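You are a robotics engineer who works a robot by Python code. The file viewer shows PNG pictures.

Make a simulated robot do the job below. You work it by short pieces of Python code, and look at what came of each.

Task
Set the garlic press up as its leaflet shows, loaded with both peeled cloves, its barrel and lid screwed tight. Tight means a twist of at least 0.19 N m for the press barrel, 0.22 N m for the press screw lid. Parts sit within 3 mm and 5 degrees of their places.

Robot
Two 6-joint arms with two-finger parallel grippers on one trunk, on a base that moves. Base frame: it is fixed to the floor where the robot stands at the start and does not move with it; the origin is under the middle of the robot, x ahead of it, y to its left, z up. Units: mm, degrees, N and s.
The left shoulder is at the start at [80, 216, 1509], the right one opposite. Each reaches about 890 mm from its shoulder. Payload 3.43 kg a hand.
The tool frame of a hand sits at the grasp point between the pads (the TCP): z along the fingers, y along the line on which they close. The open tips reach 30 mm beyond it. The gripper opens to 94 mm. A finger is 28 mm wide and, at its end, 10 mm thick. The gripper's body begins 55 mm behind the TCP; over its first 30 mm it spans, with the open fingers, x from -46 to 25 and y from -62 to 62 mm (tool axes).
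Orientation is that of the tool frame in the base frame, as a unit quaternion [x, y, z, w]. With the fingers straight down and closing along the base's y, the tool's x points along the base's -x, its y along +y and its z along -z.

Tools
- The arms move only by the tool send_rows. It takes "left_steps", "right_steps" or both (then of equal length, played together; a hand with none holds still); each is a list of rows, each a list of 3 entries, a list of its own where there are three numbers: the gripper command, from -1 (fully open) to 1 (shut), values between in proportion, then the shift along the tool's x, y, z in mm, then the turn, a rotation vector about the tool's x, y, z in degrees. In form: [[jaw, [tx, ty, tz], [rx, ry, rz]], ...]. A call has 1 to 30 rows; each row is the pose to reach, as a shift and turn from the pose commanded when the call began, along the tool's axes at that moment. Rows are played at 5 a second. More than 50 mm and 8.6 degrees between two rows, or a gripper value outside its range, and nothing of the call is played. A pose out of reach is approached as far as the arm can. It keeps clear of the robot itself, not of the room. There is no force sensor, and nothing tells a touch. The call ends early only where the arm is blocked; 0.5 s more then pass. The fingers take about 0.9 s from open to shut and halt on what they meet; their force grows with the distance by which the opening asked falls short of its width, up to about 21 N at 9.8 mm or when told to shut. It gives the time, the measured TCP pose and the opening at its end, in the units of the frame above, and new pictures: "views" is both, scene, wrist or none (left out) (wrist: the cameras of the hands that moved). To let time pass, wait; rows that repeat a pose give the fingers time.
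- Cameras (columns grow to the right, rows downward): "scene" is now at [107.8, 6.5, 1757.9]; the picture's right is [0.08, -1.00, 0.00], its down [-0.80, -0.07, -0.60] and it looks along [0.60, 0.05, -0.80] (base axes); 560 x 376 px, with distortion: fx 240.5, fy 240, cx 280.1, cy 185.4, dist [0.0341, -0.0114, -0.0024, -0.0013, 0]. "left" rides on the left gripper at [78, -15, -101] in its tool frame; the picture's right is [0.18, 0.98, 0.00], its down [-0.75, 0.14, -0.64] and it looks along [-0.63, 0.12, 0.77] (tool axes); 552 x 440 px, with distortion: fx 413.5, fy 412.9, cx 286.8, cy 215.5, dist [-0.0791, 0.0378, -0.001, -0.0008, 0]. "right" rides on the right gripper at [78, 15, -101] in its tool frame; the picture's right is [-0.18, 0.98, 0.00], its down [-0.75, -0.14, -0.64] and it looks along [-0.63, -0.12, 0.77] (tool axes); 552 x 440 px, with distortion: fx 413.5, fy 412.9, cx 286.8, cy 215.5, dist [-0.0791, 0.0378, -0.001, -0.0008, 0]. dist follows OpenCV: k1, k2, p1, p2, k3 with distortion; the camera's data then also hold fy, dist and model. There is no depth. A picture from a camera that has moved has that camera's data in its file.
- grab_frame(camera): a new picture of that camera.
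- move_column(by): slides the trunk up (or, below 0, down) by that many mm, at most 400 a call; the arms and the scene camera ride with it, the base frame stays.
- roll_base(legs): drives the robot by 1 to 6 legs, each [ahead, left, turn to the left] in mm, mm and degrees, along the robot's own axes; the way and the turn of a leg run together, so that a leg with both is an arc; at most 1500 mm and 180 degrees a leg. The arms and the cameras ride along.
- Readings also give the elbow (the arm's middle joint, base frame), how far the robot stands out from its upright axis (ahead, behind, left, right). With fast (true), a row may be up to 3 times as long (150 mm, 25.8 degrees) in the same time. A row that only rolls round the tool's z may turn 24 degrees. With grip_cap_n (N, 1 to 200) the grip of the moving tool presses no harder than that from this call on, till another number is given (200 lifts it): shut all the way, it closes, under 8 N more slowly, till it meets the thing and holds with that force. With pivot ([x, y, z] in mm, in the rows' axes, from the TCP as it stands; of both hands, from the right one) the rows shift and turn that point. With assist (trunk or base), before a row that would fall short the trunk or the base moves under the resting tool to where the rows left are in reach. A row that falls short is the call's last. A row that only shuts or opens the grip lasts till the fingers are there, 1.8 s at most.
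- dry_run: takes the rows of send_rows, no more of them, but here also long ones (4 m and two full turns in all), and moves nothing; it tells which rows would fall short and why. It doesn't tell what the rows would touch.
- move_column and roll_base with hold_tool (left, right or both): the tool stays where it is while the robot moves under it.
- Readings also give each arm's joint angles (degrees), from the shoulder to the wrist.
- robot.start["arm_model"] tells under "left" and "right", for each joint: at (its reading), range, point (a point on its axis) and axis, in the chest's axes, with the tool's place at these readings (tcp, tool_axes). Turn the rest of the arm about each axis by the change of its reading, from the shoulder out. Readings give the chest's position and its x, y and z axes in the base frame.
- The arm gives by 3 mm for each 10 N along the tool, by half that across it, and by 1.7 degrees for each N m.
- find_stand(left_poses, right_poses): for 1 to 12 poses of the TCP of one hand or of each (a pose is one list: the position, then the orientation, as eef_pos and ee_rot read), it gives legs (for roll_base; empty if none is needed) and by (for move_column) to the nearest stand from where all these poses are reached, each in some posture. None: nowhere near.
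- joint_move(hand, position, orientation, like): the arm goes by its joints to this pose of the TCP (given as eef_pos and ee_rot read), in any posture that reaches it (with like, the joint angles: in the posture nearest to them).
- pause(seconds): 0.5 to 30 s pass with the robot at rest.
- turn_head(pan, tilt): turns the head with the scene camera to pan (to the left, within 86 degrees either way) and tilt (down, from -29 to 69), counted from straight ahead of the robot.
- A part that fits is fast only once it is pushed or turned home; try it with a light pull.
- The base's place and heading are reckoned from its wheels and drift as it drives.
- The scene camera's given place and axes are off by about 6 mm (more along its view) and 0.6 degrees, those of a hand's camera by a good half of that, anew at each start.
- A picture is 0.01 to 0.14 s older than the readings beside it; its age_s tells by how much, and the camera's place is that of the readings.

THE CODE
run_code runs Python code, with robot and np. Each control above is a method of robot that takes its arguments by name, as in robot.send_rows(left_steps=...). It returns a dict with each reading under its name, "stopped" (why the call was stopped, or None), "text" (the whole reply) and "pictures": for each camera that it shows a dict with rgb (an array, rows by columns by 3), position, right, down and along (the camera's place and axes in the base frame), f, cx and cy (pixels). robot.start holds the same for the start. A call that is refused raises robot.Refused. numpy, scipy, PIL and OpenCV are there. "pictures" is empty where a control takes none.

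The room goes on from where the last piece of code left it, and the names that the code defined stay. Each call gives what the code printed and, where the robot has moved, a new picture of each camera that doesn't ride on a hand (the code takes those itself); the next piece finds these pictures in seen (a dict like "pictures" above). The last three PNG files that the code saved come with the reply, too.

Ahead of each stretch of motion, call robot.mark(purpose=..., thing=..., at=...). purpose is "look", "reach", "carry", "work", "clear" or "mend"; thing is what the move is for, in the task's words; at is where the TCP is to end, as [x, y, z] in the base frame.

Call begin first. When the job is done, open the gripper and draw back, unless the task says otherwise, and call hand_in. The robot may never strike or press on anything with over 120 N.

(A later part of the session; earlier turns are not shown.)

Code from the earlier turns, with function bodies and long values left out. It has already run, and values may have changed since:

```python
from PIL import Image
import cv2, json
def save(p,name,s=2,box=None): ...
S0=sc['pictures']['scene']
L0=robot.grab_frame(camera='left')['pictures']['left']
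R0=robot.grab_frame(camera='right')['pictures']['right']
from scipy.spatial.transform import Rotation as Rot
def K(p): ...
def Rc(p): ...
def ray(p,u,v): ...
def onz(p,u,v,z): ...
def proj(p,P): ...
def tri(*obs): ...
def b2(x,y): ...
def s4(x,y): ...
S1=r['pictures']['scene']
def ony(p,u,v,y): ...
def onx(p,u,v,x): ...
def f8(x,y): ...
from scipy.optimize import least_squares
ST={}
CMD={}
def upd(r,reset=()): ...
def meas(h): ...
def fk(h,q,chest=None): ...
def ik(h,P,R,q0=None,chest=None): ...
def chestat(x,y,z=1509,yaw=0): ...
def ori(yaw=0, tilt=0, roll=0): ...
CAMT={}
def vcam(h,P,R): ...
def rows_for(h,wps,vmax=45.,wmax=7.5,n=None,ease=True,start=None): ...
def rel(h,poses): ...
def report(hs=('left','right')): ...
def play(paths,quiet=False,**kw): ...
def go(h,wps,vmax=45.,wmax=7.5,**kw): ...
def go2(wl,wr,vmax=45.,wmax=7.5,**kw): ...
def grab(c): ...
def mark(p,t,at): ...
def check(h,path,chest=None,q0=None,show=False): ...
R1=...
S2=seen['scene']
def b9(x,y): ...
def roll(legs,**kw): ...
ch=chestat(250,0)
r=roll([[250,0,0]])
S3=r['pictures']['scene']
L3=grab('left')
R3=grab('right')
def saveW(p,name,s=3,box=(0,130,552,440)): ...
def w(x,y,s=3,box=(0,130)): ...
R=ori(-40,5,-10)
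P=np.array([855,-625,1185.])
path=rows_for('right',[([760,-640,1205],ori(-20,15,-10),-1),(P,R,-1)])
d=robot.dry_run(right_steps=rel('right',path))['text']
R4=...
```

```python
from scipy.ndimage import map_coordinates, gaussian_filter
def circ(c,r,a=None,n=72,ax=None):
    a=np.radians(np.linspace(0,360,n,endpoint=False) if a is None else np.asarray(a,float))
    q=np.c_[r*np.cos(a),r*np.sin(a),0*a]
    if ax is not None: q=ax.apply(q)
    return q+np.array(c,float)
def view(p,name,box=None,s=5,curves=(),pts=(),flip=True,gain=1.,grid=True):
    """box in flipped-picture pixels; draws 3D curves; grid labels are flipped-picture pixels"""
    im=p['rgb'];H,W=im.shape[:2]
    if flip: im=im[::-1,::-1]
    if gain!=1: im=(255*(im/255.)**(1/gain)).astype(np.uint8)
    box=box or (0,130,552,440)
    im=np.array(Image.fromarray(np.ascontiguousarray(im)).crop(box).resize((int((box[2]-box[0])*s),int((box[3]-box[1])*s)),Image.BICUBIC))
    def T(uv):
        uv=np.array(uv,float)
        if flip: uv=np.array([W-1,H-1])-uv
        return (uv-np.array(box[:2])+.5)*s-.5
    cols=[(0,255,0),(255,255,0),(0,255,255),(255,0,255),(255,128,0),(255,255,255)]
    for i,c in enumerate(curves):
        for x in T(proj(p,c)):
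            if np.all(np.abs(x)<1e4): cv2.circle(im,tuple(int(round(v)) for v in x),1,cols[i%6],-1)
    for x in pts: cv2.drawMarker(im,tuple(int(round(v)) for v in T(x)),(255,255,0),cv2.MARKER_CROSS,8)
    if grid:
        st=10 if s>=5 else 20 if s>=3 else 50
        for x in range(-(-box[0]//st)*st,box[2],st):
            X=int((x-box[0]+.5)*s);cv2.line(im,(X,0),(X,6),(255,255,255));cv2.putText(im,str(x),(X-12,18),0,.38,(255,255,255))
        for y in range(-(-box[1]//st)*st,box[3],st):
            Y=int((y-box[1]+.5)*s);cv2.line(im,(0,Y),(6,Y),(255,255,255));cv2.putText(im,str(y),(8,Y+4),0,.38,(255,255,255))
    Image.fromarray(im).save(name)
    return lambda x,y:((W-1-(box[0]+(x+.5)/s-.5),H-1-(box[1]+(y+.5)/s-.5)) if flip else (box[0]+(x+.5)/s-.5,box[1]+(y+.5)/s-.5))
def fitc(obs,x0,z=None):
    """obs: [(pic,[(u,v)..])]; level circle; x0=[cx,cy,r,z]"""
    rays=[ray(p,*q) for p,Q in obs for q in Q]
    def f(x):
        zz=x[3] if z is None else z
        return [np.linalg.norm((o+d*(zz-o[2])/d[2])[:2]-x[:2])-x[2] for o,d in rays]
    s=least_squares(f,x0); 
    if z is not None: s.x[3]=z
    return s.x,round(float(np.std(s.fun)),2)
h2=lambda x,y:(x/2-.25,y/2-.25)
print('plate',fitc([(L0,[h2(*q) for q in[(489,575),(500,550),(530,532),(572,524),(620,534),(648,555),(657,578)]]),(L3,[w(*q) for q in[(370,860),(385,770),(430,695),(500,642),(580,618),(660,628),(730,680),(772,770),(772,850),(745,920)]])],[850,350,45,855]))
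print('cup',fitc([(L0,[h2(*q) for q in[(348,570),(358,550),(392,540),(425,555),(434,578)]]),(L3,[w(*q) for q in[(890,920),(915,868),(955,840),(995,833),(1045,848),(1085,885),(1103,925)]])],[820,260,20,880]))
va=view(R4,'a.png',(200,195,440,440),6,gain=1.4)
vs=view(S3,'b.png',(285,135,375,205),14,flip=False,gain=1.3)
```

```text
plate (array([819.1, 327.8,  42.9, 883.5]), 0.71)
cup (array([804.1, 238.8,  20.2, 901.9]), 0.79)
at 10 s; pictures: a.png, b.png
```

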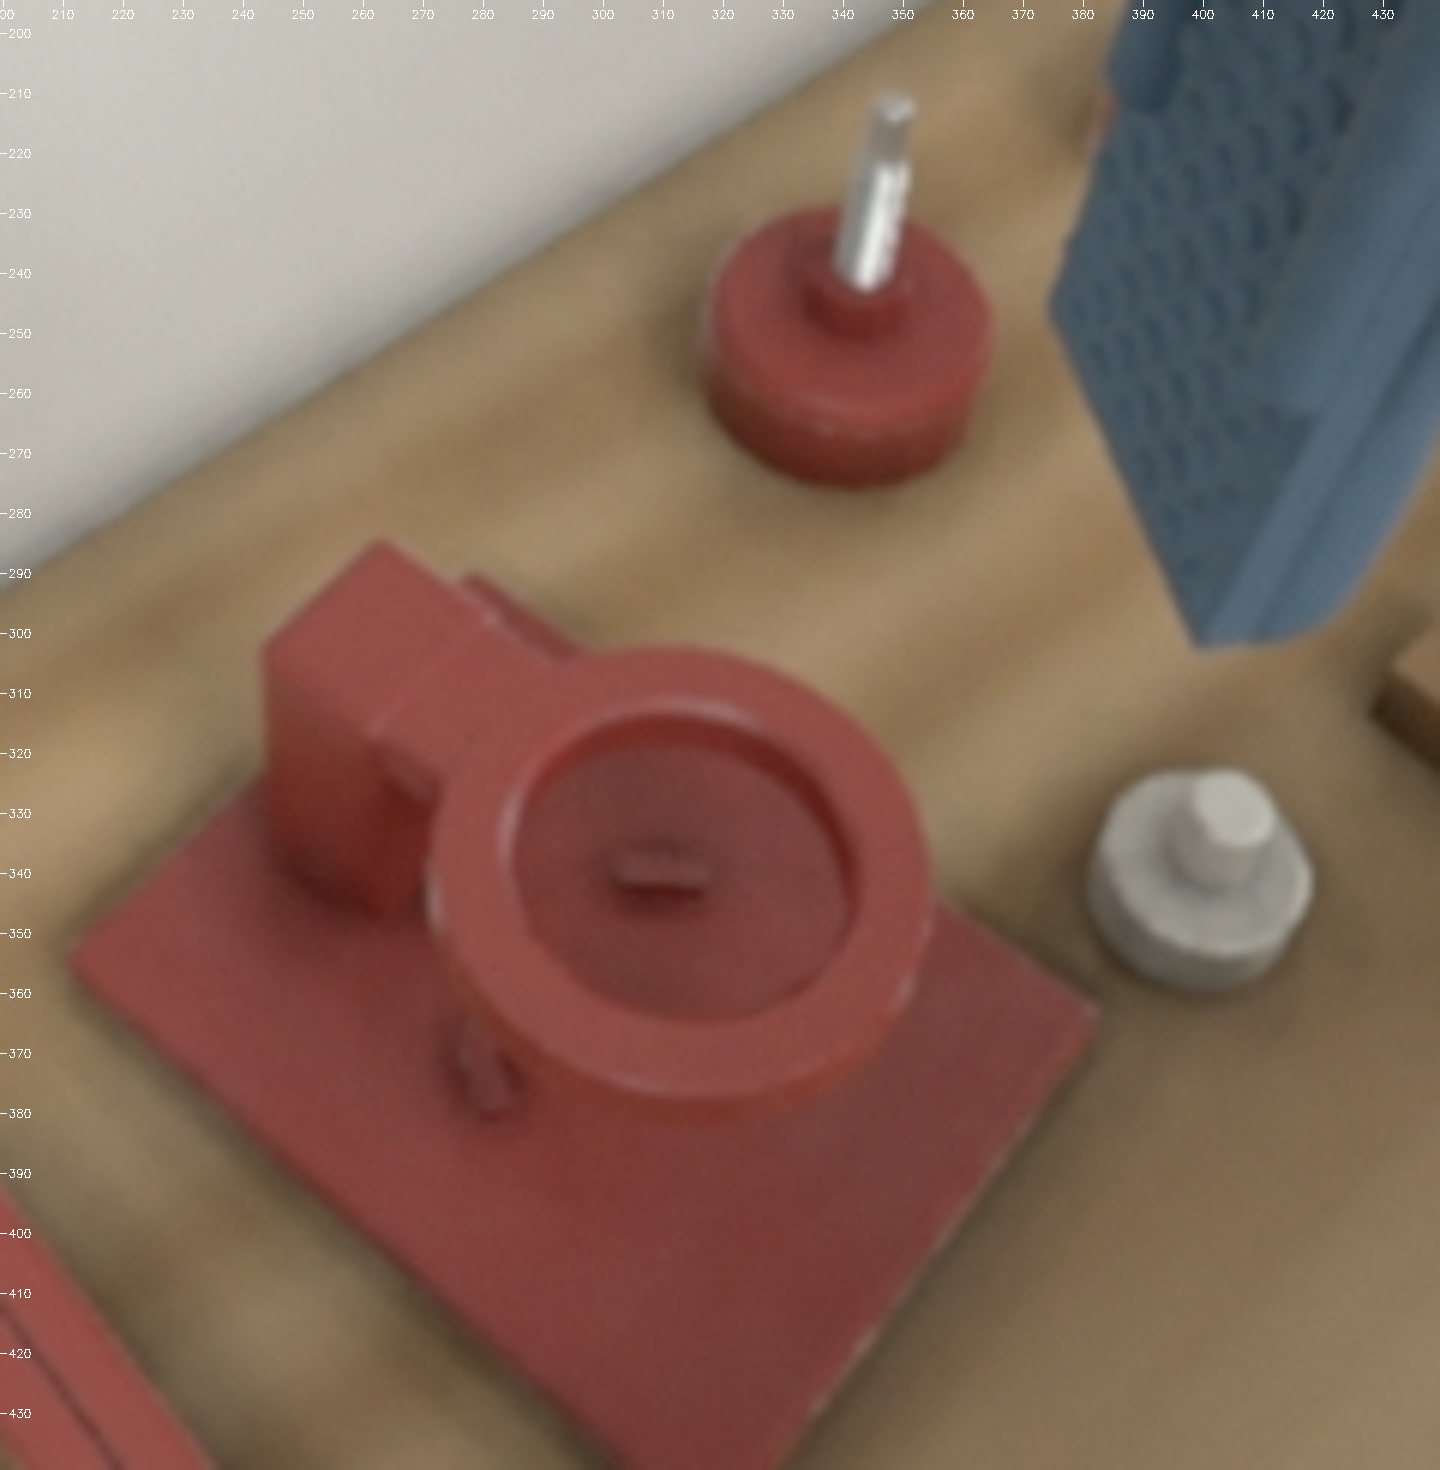

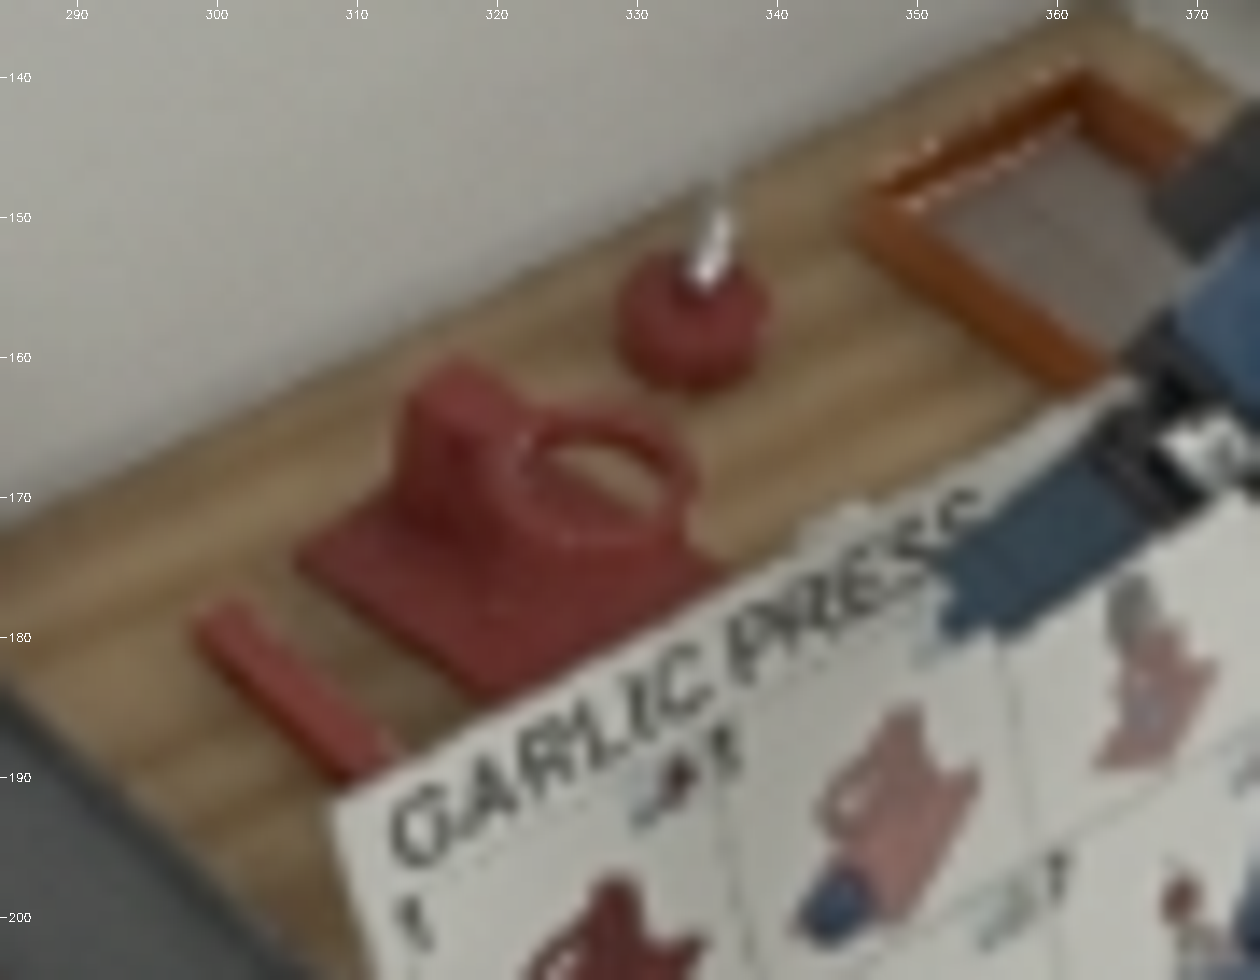

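```python
ZT=877
BL=onz(S1,*f8(710,1017),ZT);print('leaf',BL,ony(S1,*f8(543,503),BL[1]),'R1 corners',onz(R1,*w(104,912),ZT),onz(R1,*w(1392,930),ZT),'top from R3',[onx(R3,*w(828,421),x) for x in(710,720,730)])
print('foot corner',onz(R4,*w(1520,788),ZT+2), onz(S3,895/3-.5,680/3-.5,ZT))
print('plate corners',[onz(R4,*va(*q),ZT+8) for q in[(68,962),(472,572),(1098,1012)]],onz(R4,*va(640,1465),ZT+3),onz(R4,*va(775,1465),ZT+8))
print('tri corner',tri((R4,*va(68,962)),(S3,*vs(295,562))),tri((R4,*va(380,540)),(S3,*vs(455,360))),tri((R4,*va(893,100)),(S3,*vs(720,188))))
cb=onz(R4,*va(385,915),ZT+8);print('col bottom',cb,'top',onx(R4,*va(372,730),cb[0]),ony(R4,*va(372,730),cb[1]))
for z in(945,955,965):
    print(z,'outer',fitc([(R4,[va(*q) for q in[(428,880),(450,970),(530,1050),(690,1097),(830,1060),(910,980),(933,900),(900,770),(800,680),(670,645)]])],[900,-700,35,z],z),
     'inner',fitc([(R4,[va(*q) for q in[(497,850),(520,930),(600,1000),(700,1024),(800,990),(860,890),(830,785),(750,716),(670,697),(560,735)]])],[900,-700,35,z],z),'col',[onz(R4,*va(*q),z)[:2] for q in[(262,650),(380,540),(492,618),(372,730)]])
print('stops',[onz(R4,*va(*q),ZT+13) for q in[(615,865),(708,870),(470,1025),(497,1105)]])
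print('lid base',fitc([(R4,[va(*q) for q in[(705,400),(745,452),(800,482),(860,490),(920,475),(965,435)]])],[1000,-850,25,ZT],ZT))
for z in(900,905,910):print('lid top',fitc([(R4,[va(*q) for q in[(706,300),(740,237),(820,207),(930,232),(980,280),(995,330)]])],[1000,-850,25,z],z))
print('piston base',fitc([(R4,[va(*q) for q in[(1090,890),(1110,945),(1160,983),(1210,993),(1260,975)]])],[870,-800,15,ZT],ZT))
for z in(887,890,893):print('piston top',fitc([(R4,[va(*q) for q in[(1098,850),(1125,795),(1175,770),(1290,830),(1311,885),(1285,935),(1220,953),(1140,925)]])],[870,-800,15,z],z))
for z in(900,905,910):print('knob',fitc([(R4,[va(*q) for q in[(1193,800),(1225,770),(1262,785),(1274,820),(1245,846),(1207,830)]])],[870,-800,6,z],z))
print('wall',[onz(R4,*w(*q),ZT) for q in[(10,865),(600,495),(1170,130)]],[onz(L3,*w(*q),ZT) for q in[(400,25),(1270,122)]])
print('screw block',[onz(R4,*w(*q),ZT) for q in[(1287,548),(1448,678)]],'red bar',[onz(R4,*w(*q),ZT+10) for q in[(517,790),(565,750)]])
```

```text
leaf [ 578.9 -427.3  877. ] [ 730.3 -427.3 1143. ] R1 corners [ 576.8 -423.6  877. ] [ 570.4 -848.9  877. ] top from R3 [array([ 710. , -661.9, 1144.7]), array([ 720. , -662.3, 1138.4]), array([ 730. , -662.7, 1132. ])]
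foot corner [ 756.8 -854.1  879. ] [ 766.1 -434.6  877. ]
plate corners [array([ 977.9, -657.9,  885. ]), array([ 993.4, -764.6,  885. ]), array([ 856.7, -783.4,  885. ])] [ 856.9 -675.8  880. ] [ 842.9 -689.6  885. ]
tri corner (array([ 983.1, -657.6,  880.9]), [3.3, 3.3]) (array([ 980.5, -724.8,  946.9]), [4.8, 4.8]) (array([ 957.6, -817.8, 1001.3]), [2.6, 2.6])
col bottom [ 949.4 -704.7  885. ] top [ 949.4 -702.4  946.5] [ 952.1 -704.7  940.9]
945 outer (array([ 903.8, -723.2,   37.9,  945. ]), 0.4) inner (array([ 903.9, -723.7,   27. ,  945. ]), 0.25) col [array([ 972.8, -699.4]), array([ 976.9, -727.7]), array([ 953.4, -731.2]), array([ 950.1, -703. ])]
955 outer (array([ 900.3, -718.5,   36.7,  955. ]), 0.39) inner (array([ 900.4, -719.1,   26.2,  955. ]), 0.25) col [array([ 967.3, -695.5]), array([ 971.3, -722.9]), array([ 948.5, -726.3]), array([ 945.3, -699. ])]
965 outer (array([ 896.9, -713.9,   35.6,  965. ]), 0.38) inner (array([ 897. , -714.5,   25.4,  965. ]), 0.24) col [array([ 961.8, -691.6]), array([ 965.6, -718.2]), array([ 943.5, -721.5]), array([ 940.4, -695. ])]
stops [array([ 928.5, -739.3,  890. ]), array([ 917.2, -750.7,  890. ]), array([ 923. , -700.6,  890. ]), array([ 909.9, -694.6,  890. ])]
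lid base (array([ 983.5, -859.5,   28.7,  877. ]), 0.12)
lid top (array([ 983.4, -859. ,   29.2,  900. ]), 0.14)
lid top (array([ 980.8, -855.2,   28.9,  905. ]), 0.14)
lid top (array([ 978.2, -851.4,   28.5,  910. ]), 0.13)
piston base (array([ 860.5, -815.9,   17. ,  877. ]), 0.04)
piston top (array([ 861.8, -818.9,   18.1,  887. ]), 0.39)
piston top (array([ 861.3, -817. ,   17.9,  890. ]), 0.38)
piston top (array([ 860.7, -815.1,   17.8,  893. ]), 0.38)
knob (array([ 862.2, -823. ,    7.2,  900. ]), 0.22)
knob (array([ 861.3, -819.7,    7.1,  905. ]), 0.22)
knob (array([ 860.3, -816.3,    7. ,  910. ]), 0.21)
wall [array([1057.4, -468.1,  877. ]), array([1052.9, -694.3,  877. ]), array([ 1048.7, -1049.8,   877. ])] [array([1069.8,  469.8,  877. ]), array([1073.7,  165.3,  877. ])]
screw block [array([ 862.1, -876.6,  877. ]), array([ 793.1, -873.7,  877. ])] red bar [array([ 969.2, -605.6,  887. ]), array([ 970.4, -624.8,  887. ])]
at 10 s; pictures: none, as the robot has not moved
```

```python
def toolcam(h):
    M=CAMT[h][1]; d=dict(L0); d.update(position=CAMT[h][0],right=M[:,0],down=M[:,1],along=M[:,2]); return d
TR=toolcam('right');TL=toolcam('left')
v1=view(R3,'a.png',(0,140,180,370),5,gain=1.6); v2=view(R3,'b.png',(360,130,552,330),5,gain=1.6)
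im=Image.new('RGB',(1900,1150));im.paste(Image.open('a.png'),(0,0));im.paste(Image.open('b.png'),(920,0));im.save('a.png')
ims=[]
for p,box in((S2,(345,105,435,195)),(S3,(340,110,435,195)),(S3,(0,250,120,335)),(seen['scene'],(295,70,375,170))):
    save(p,'t.png',7,box);ims.append(Image.open('t.png').copy())
im=Image.new('RGB',(1500,1350))
for i,x in enumerate(ims): im.paste(x,((0,700,0,880)[i],(0,0,650,620)[i]))
im.save('b.png'); import os; os.remove('t.png')
S4=seen['scene']
```

```text
at 10 s; pictures: a.png, b.png
```

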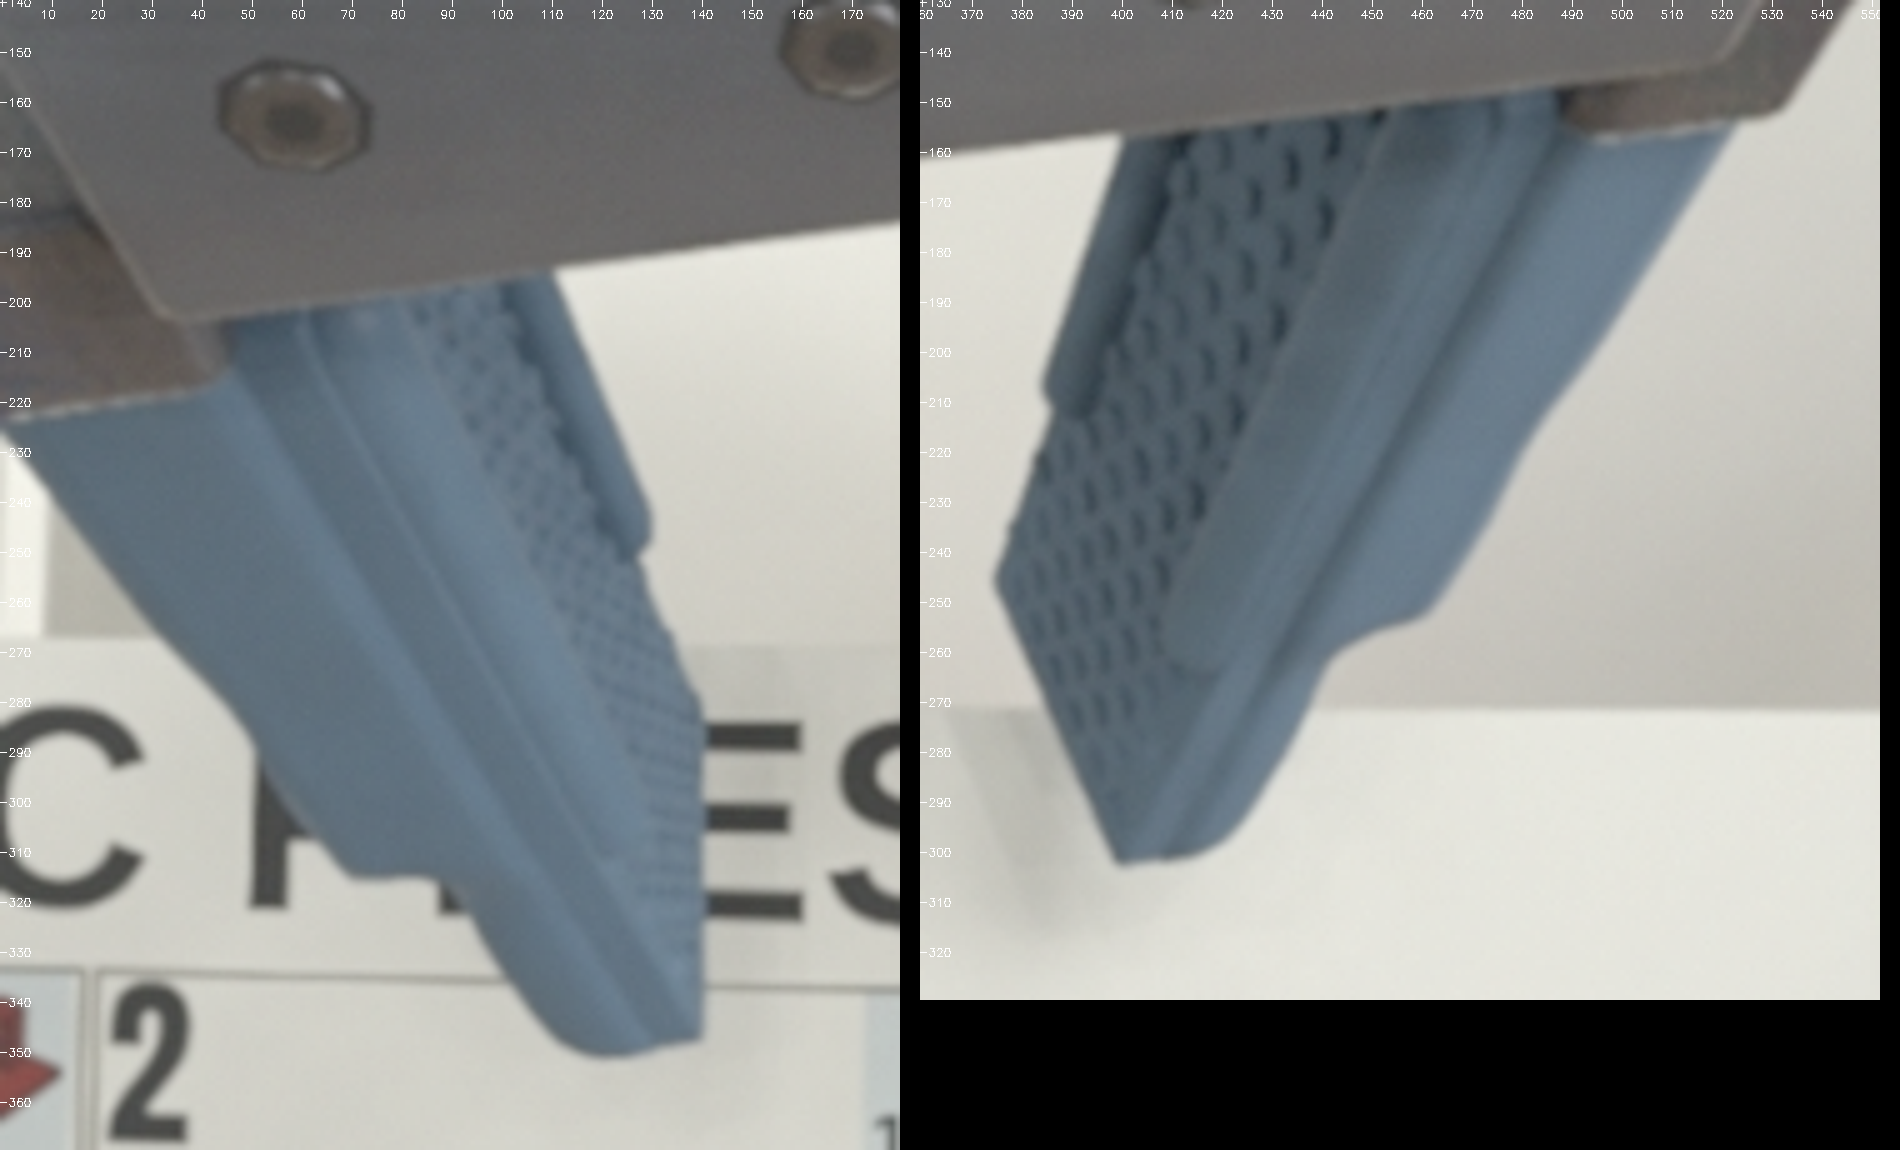

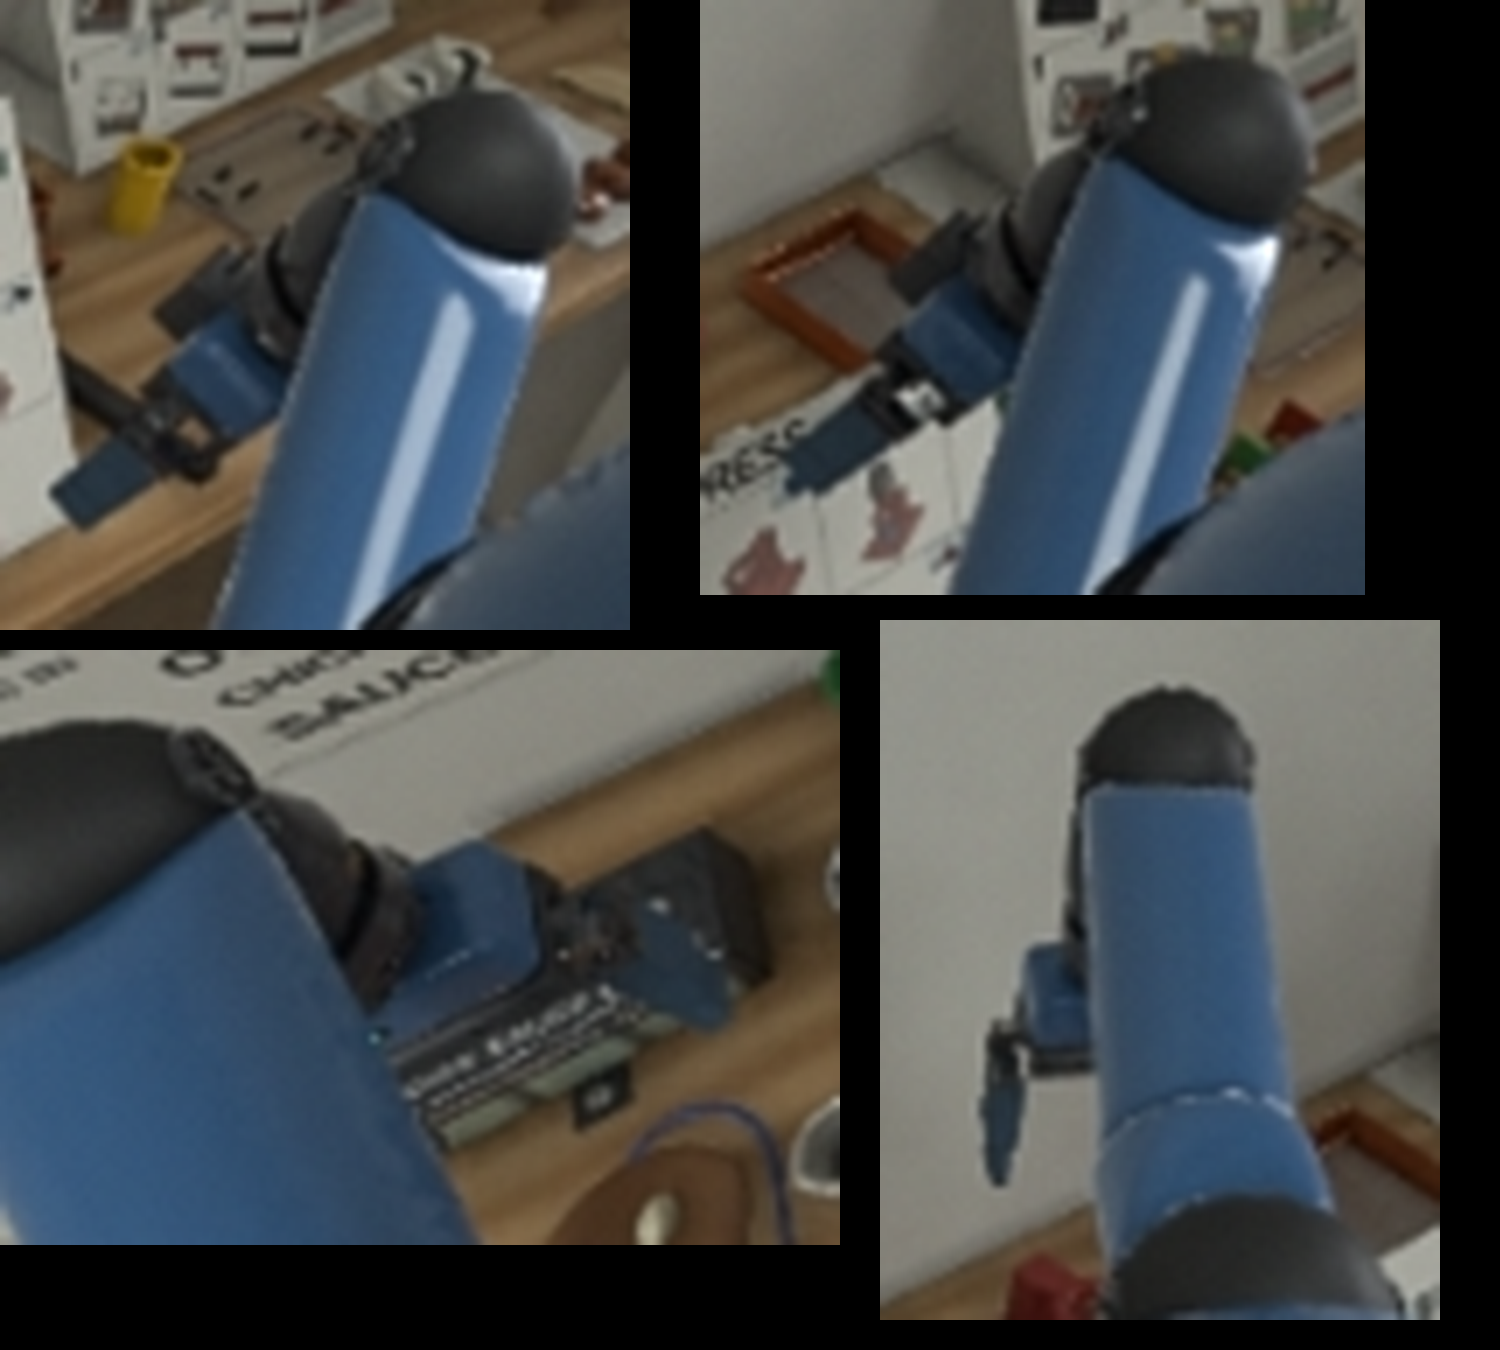

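```python
FR=[v1(703,1037),v1(704,712),v2(1118-920,865),v2(994-920,578)]
print('right tips',[ony(TR,*q,y) for q,y in zip(FR,(47.1,47.1,-47.1,-47.1))])
print('pad ridge',ony(TR,*v1(612,858),47.1),ony(TR,*v2(1215-920,675),-47.1),ony(TR,*v2(1046-920,385),-47.1),'outer step',[onx(TR,*q,14) for q in(v1(352,878),v1(440,880),v1(560,1040),v1(5,435))])
FL=[w(383,490),w(462,305),w(1199,632),w(1196,420)]
print('left tips',[ony(TL,*q,y) for q,y in zip(FL,(47.1,47.1,-47.1,-47.1))])
vb=view(L0,'a.png',(285,195,395,305),8,gain=1.3)
vl=view(L3,'b.png',(360,140,520,380),5,gain=1.3)
v3=view(S3,'c.png',(105,235,155,305),16,flip=False,gain=1.2)
```

```text
right tips [array([10.5, 47.1, 38.5]), array([-17.2,  47.1,  39. ]), array([ 13.1, -47.1,  33.3]), array([-13.3, -47.1,  32.9])]
pad ridge [ 9.1 47.1 14.4] [ 13.1 -47.1   8.7] [-14.9 -47.1  11.4] outer step [array([14. , 58.7,  3.9]), array([14. , 54.4,  5.6]), array([14. , 54. , 28.1]), array([ 14. ,  59.1, -35.4])]
left tips [array([12.1, 47.1, 25.9]), array([-15.5,  47.1,  24.7]), array([ 12.7, -47.1,  25.5]), array([-15. , -47.1,  25.1])]
at 10 s; pictures: a.png, b.png, c.png
```

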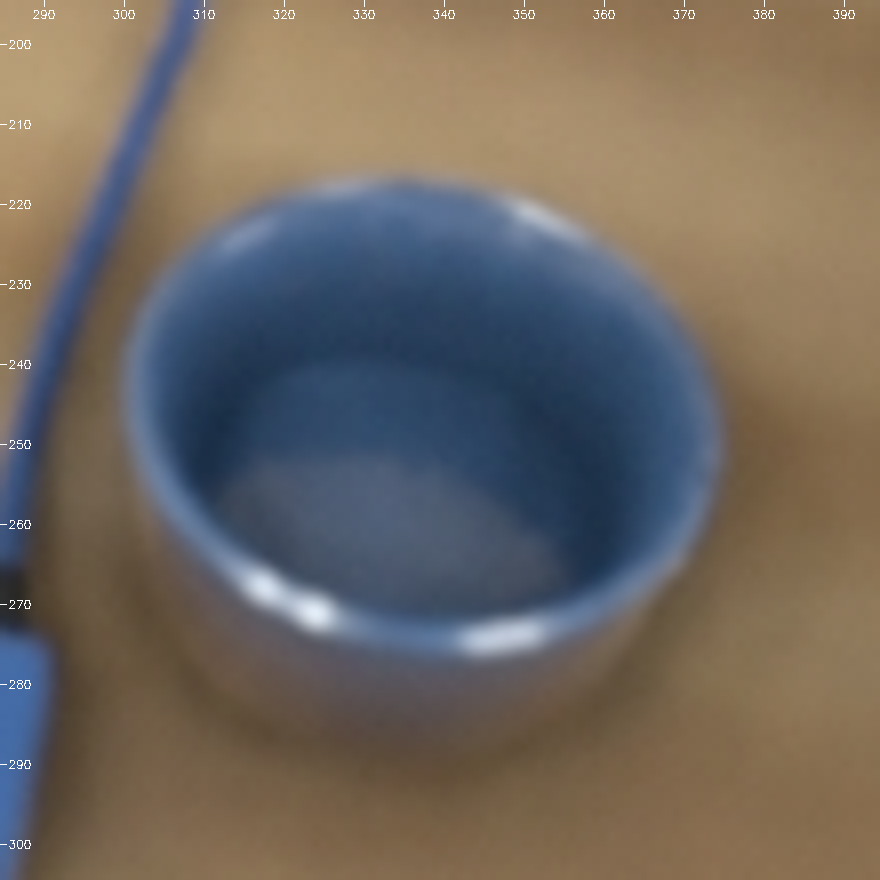

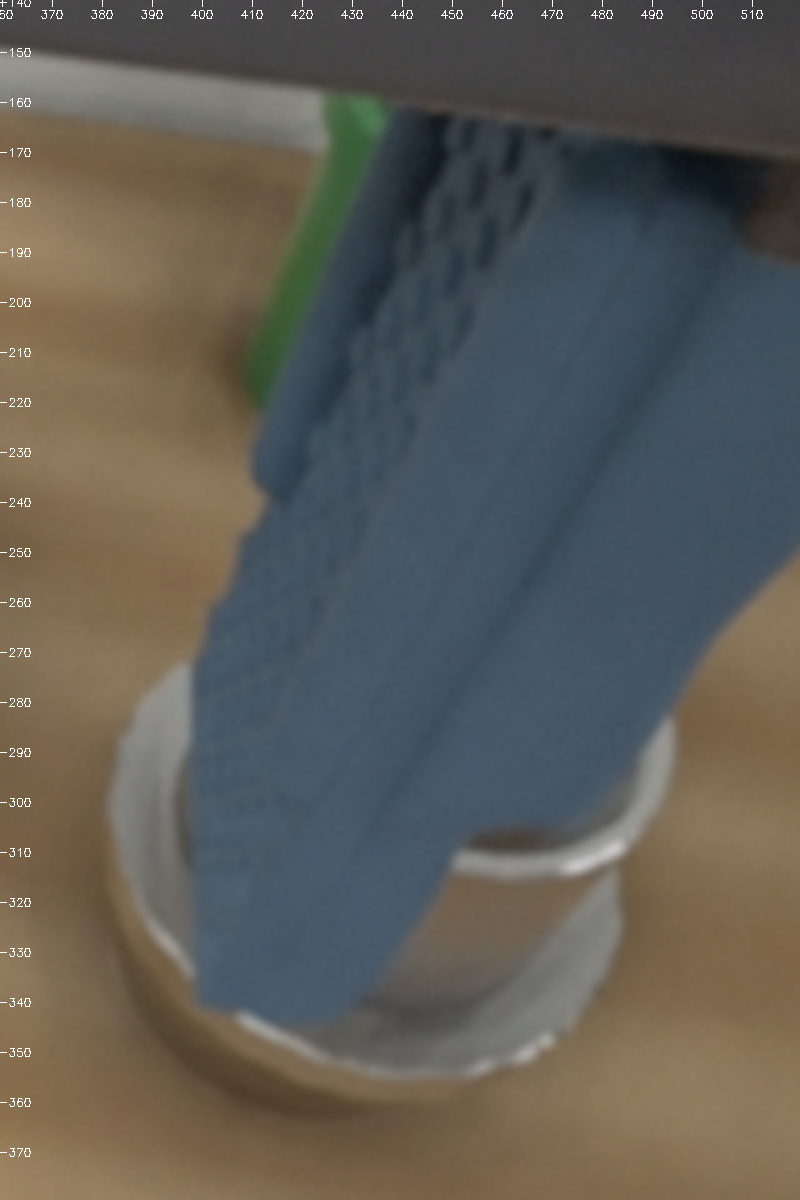

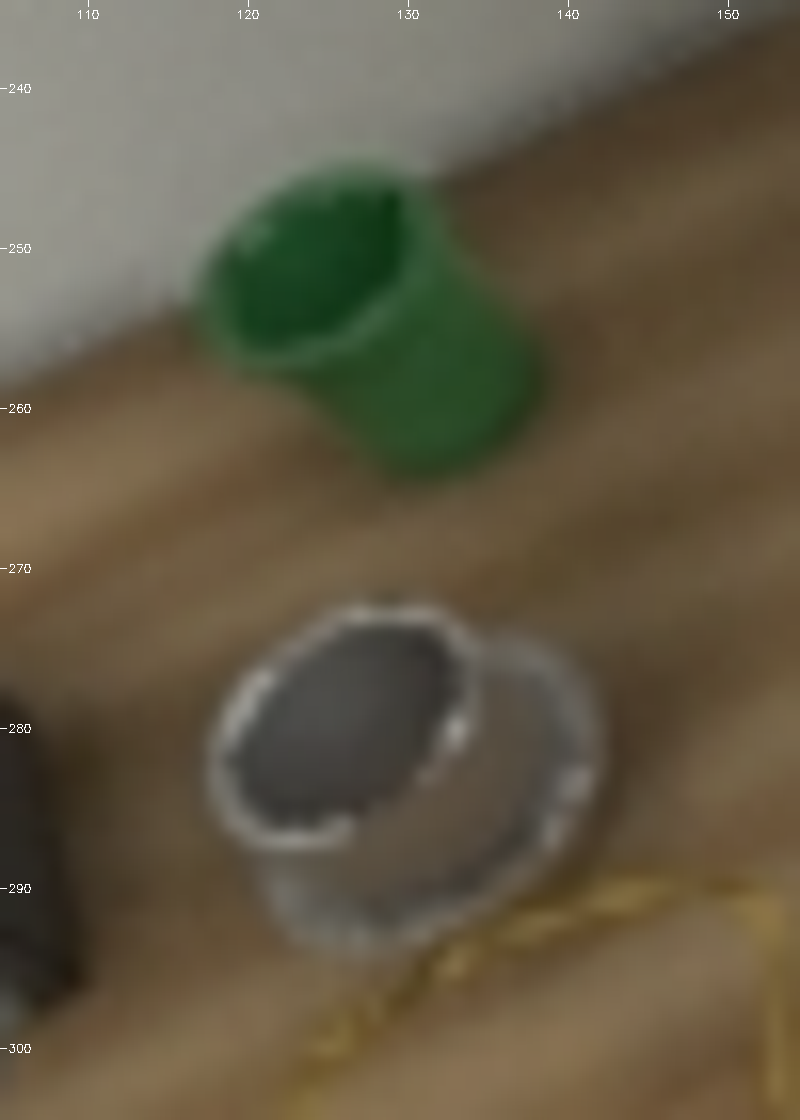

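```python
def sheet(items,name,cols=4):
    """items: (pic,box,s[,curves]); returns picker(i,x,y)"""
    ims=[];fs=[]
    for it in items:
        fs.append(view(it[0],'t.png',it[1],it[2],curves=it[3] if len(it)>3 else (),gain=1.4,flip=it[0]['rgb'].shape[0]==440));ims.append(Image.open('t.png').copy())
    os.remove('t.png');W=max(i.width for i in ims);H=max(i.height for i in ims)
    im=Image.new('RGB',(W*min(cols,len(ims)),H*((len(ims)+cols-1)//cols)))
    for i,x in enumerate(ims): im.paste(x,(W*(i%cols),H*(i//cols)))
    im.save(name)
    def pk(x,y):
        i=int(x//W)+cols*int(y//H); return fs[i](x%W,y%H)
    return pk
bx=lambda x,y,r=20:(x-r,y-r,x+r,y+r)
pk=sheet([(L0,bx(128,293),10),(L0,bx(153,232),10),(L0,bx(400,340),10),(L0,bx(398,275),10),(R4,bx(140,347),10),(R4,bx(140,282),10),(R4,bx(399,302),10),(R4,bx(375,246),10),
 (L0,bx(12,70),10),(L0,bx(105,79),10),(L0,bx(377,107),10),(L0,bx(501,122),10),(R4,bx(58,163),10),(R4,bx(170,148),10),(R4,bx(418,120),10),(R4,bx(507,111),10)],'a.png')
```

```text
at 10 s; pictures: a.png
```

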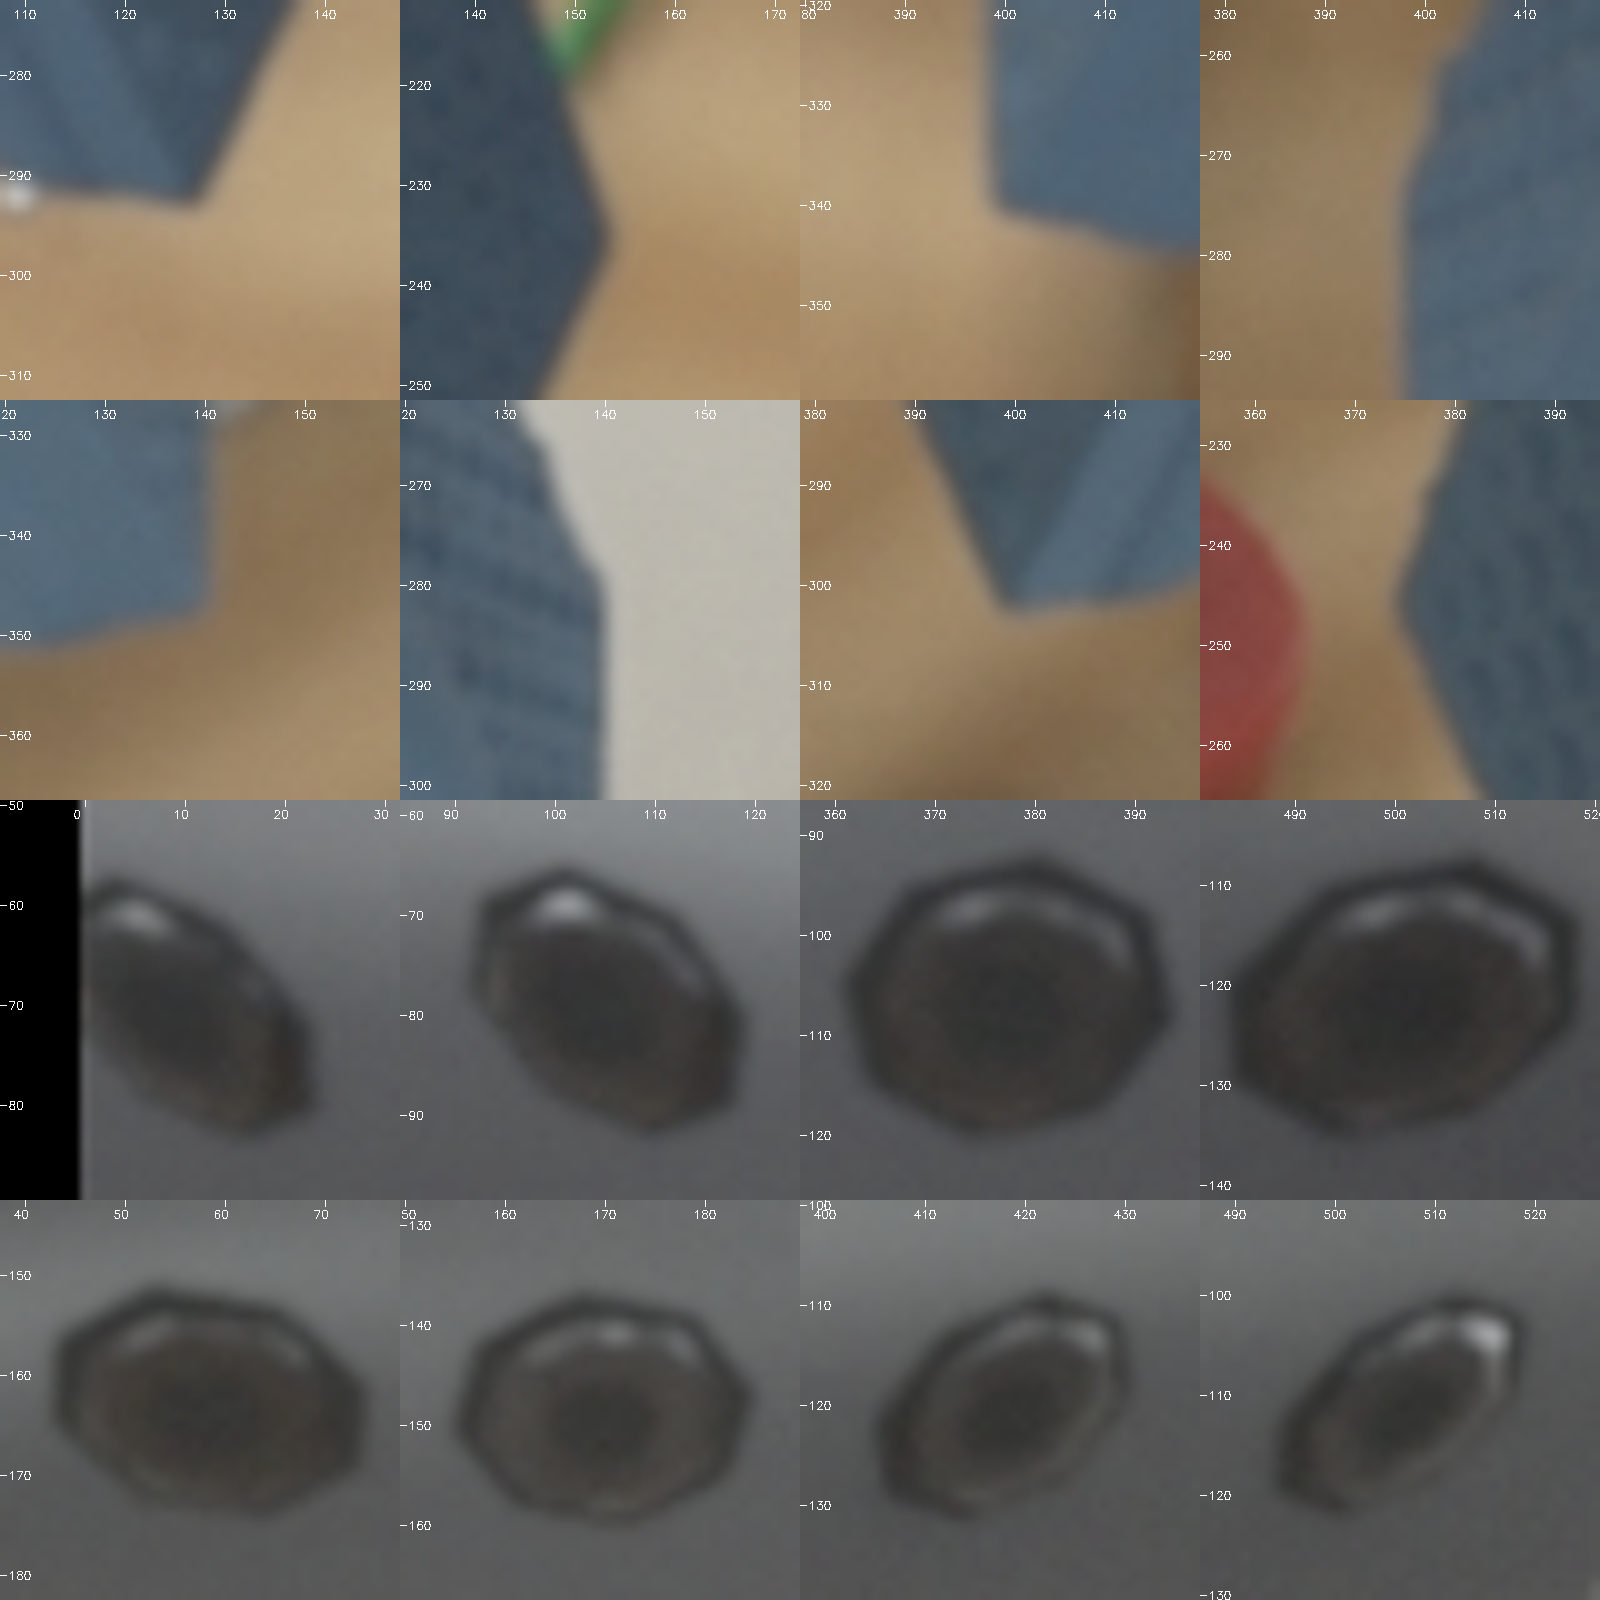

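```python
OB={'left':[pk(*q) for q in[(200,210),(617,243),(997,211),(1400,195),(186,1005),(607,1002),(1009,996),(1406,998)]],
    'right':[pk(*q) for q in[(212,614),(606,585),(1000,616),(1396,603),(209,1402),(605,1409),(1004,1407),(1401,1406)]]}
NOM={}
for h,sg in(('left',-1),('right',1)):
    M=CAMT[h][1]; NOM[h]=(np.array([76.3,sg*14.8,-100.7]),M)
# readings' camera poses minus tool poses, averaged for the nominal mount
def campar(h,x):
    d=dict(L0); M=NOM[h][1]@Rot.from_rotvec(np.radians(x[3:6])).as_matrix()
    d.update(position=NOM[h][0]+NOM[h][1]@x[:3],right=M[:,0],down=M[:,1],along=M[:,2]); return d
def calres(x):
    hw,tz,g,sx,sz,y1,y2=x[12:19]
    P=[[hw,g,tz],[-hw,g,tz],[hw,-g,tz],[-hw,-g,tz],[sx,y2,sz],[sx,y1,sz],[sx,-y1,sz],[sx,-y2,sz]]
    out=[]
    for i,h in enumerate(('left','right')):
        out+=list(((proj(campar(h,x[6*i:6*i+6]),P)-np.array(OB[h]))/np.array([.5,.8,.5,.8,.5,.5,.5,.5])[:,None]).ravel())
        out+=list(x[6*i:6*i+6]/np.array([2.5,2.5,5,.3,.3,.3]))
    return np.r_[out,(tz-30)/.7,(g-47.1)/.3,(hw-13.7)/.5]
s=least_squares(calres,np.r_[np.zeros(12),14,30,47.1,25,-65,20,40]); XC=s.x
print(np.round(XC,2).tolist()); print(np.round(s.fun,1)); print('sd',np.round(np.sqrt(np.diag(np.linalg.inv(s.jac.T@s.jac))),2).tolist())
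for p,h,r_ in((R1,'right',None),): pass
print(R4['position'],meas('right')[1].inv().apply(R4['position']-meas('right')[0]), meas('left')[1].inv().apply(grab('left')['position']-meas('left')[0]))
```

```text
[0.22, -3.18, 2.07, -0.24, 0.24, -0.19, 0.83, 2.4, -4.37, 0.22, -0.03, -0.13, 13.48, 30.0, 47.09, 24.27, -62.84, 21.15, 38.56]
[-0.3 -0.4 -0.1  0.5  1.  -0.5 -0.4  1.3  0.4 -0.5 -0.5  0.3 -0.  -0.1 -0.1  0.2  0.1 -1.3  0.4 -0.8  0.8 -0.6  0.8  1.  -0.1 -1.9 -0.7 -0.1  0.3  0.1 -0.5
 -0.   0.4 -0.2  0.1  0.1 -0.1  0.2  0.3  1.  -0.9  0.7 -0.1 -0.4 -0.  -0.  -0.4]
sd [0.34, 0.66, 1.04, 0.2, 0.13, 0.07, 0.37, 0.68, 1.08, 0.2, 0.14, 0.07, 0.13, 0.67, 0.29, 0.73, 0.98, 0.29, 0.51]
[ 789.3 -569.6 1277.6] [  77.2   13.2 -101.5] [  76.5  -13.3 -100.6]
at 10 s; pictures: none, as the robot has not moved
```

```python
def nomM(sg):
    a=.1845;b=np.sqrt(1-a*a);s_=.641;c_=np.sqrt(1-s_*s_)
    return np.array([[-sg*a,b,0],[-c_*b,-sg*c_*a,-s_],[-s_*b,-sg*s_*a,c_]]).T
DECL={h:(np.array([77.7,sg*14.6,-101.]),nomM(sg)) for h,sg in(('left',-1),('right',1))}
CAL={}
for i,h in enumerate(('left','right')):
    c=campar(h,XC[6*i:6*i+6]);CAL[h]=(c['position'],Rc(c));CAMT[h]=CAL[h];print(h,CAL[h][0])
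TL=toolcam('left');TR=toolcam('right')
def toolof(p,h):
    R=Rot.from_matrix(Rc(p)@DECL[h][1].T); return np.array(p['position'])-R.apply(DECL[h][0]),R
def fix(p,h):
    if 'tool' in p: return p
    P,R=toolof(p,h); d=vcam(h,P,R); d['rgb']=p['rgb']; d['tool']=(P,R); d['hand']=h; d['raw']={k:v for k,v in p.items() if k!='rgb'}; return d
for h in('left','right'):
    for k in range(2):
        P,R=toolof(grab(h),h);print(h,P,'read',meas(h)[0],'fk',fk(h,ST[h+'_joint angles'])[0],'cmd',CMD[h][0],np.round(np.degrees((R*meas(h)[1].inv()).as_rotvec()),2).tolist())
L0r,R0r=L0,R0
L0=fix(L0,'left');L3=fix(L3,'left');R0=fix(R0,'right');R1=fix(R1,'right');R3=fix(R3,'right');R4=fix(R4,'right')
for p in(L0,L3,R0,R1,R3,R4):print(p['tool'][0])
def look(h): return fix(grab(h),h)
print('plate',fitc([(L0,[h2(*q) for q in[(489,575),(500,550),(530,532),(572,524),(620,534),(648,555),(657,578)]]),(L3,[w(*q) for q in[(370,860),(385,770),(430,695),(500,642),(580,618),(660,628),(730,680),(772,770),(772,850),(745,920)]])],[850,350,45,855]))
print('cup',fitc([(L0,[h2(*q) for q in[(348,570),(358,550),(392,540),(425,555),(434,578)]]),(L3,[w(*q) for q in[(890,920),(915,868),(955,840),(995,833),(1045,848),(1085,885),(1103,925)]])],[820,260,20,880]))
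for z in (900,905,910): print('bowl rim',fitc([(L0,[vb(*q) for q in[(122,380),(160,270),(260,198),(390,176),(530,202),(660,295),(724,440),(690,560),(600,625),(470,655),(320,632),(180,540)]])],[690,250,27,z],z))
print('bowl base',fitc([(L0,[vb(*q) for q in[(200,660),(290,728),(420,762),(540,735),(620,660)]])],[690,250,27,ZT],ZT))
for z in (895,900,905,910): print('flange',fitc([(L3,[vl(*q) for q in[(190,662),(130,720),(108,800),(122,880),(170,960),(260,1035),(400,1078),(530,1058),(595,1005),(624,920)]])],[890,190,33,z],z))
for z in (935,945,955): print('barrel top',fitc([(L3,[vl(*q) for q in[(672,720),(676,770),(650,830),(600,866),(530,880),(460,872)]])],[890,190,25,z],z))
print('basket',onz(S3,*v3(440,400),ZT),[onz(S3,*v3(315,268),z) for z in(930,945,960)],'barrel',[onz(S3,*v3(345,725),z) for z in(930,945,960)],onz(S3,*v3(425,795),900))
```

```text
left [ 77.4 -14.8 -97.1]
right [  77.1   15.8 -105.6]
left [ 826.2  281.4 1054.4] read [ 825.   280.  1054.8] fk [ 825.   279.  1054.8] cmd [ 824.1  279.9 1056. ] [0.07, 0.01, -0.09]
left [ 826.2  281.4 1054.4] read [ 825.   280.  1054.8] fk [ 825.   279.  1054.8] cmd [ 824.1  279.9 1056. ] [0.07, 0.01, -0.09]
right [ 855.9 -626.4 1183.8] read [ 855.9 -625.  1183.1] fk [ 856.  -627.1 1184.5] cmd [ 855. -625. 1185.] [-0.04, -0.1, 0.08]
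right [ 855.9 -626.4 1183.8] read [ 855.9 -625.  1183.1] fk [ 856.  -627.1 1184.5] cmd [ 855. -625. 1185.] [-0.04, -0.1, 0.08]
[ 573.9  283.7 1055.3]
[ 824.9  280.5 1054.5]
[ 498.  -174.5 1054. ]
[ 424.3 -653.9 1180.9]
[ 673.4 -656.8 1180.2]
[ 855.9 -626.4 1183.8]
plate (array([820. , 328.9,  42.8, 880.9]), 1.16)
cup (array([805.3, 240.1,  20.1, 899.2]), 1.14)
bowl rim (array([694.7, 250.6,  28.9, 900. ]), 0.24)
bowl rim (array([690.7, 251. ,  28.3, 905. ]), 0.23)
bowl rim (array([686.8, 251.3,  27.7, 910. ]), 0.23)
bowl base (array([693.3, 249.7,  24.4, 877. ]), 0.11)
flange (array([906.1, 176.7,  35.5, 895. ]), 0.23)
flange (array([903. , 178.4,  34.8, 900. ]), 0.22)
flange (array([899.9, 180.2,  34.1, 905. ]), 0.22)
flange (array([896.8, 181.9,  33.4, 910. ]), 0.22)
barrel top (array([904.2, 176.3,  25.5, 935. ]), 0.04)
barrel top (array([897. , 180.4,  24.3, 945. ]), 0.03)
barrel top (array([889.7, 184.6,  23.1, 955. ]), 0.03)
basket [1015.7  179.   877. ] [array([1026.5,  180.9,  930. ]), array([1014.4,  176.8,  945. ]), array([1002.2,  172.7,  960. ])] barrel [array([910.2, 199. , 930. ]), array([900.2, 194.5, 945. ]), array([890.1, 190.1, 960. ])] [904.2 197.3 900. ]
at 10 s; pictures: none, as the robot has not moved
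```

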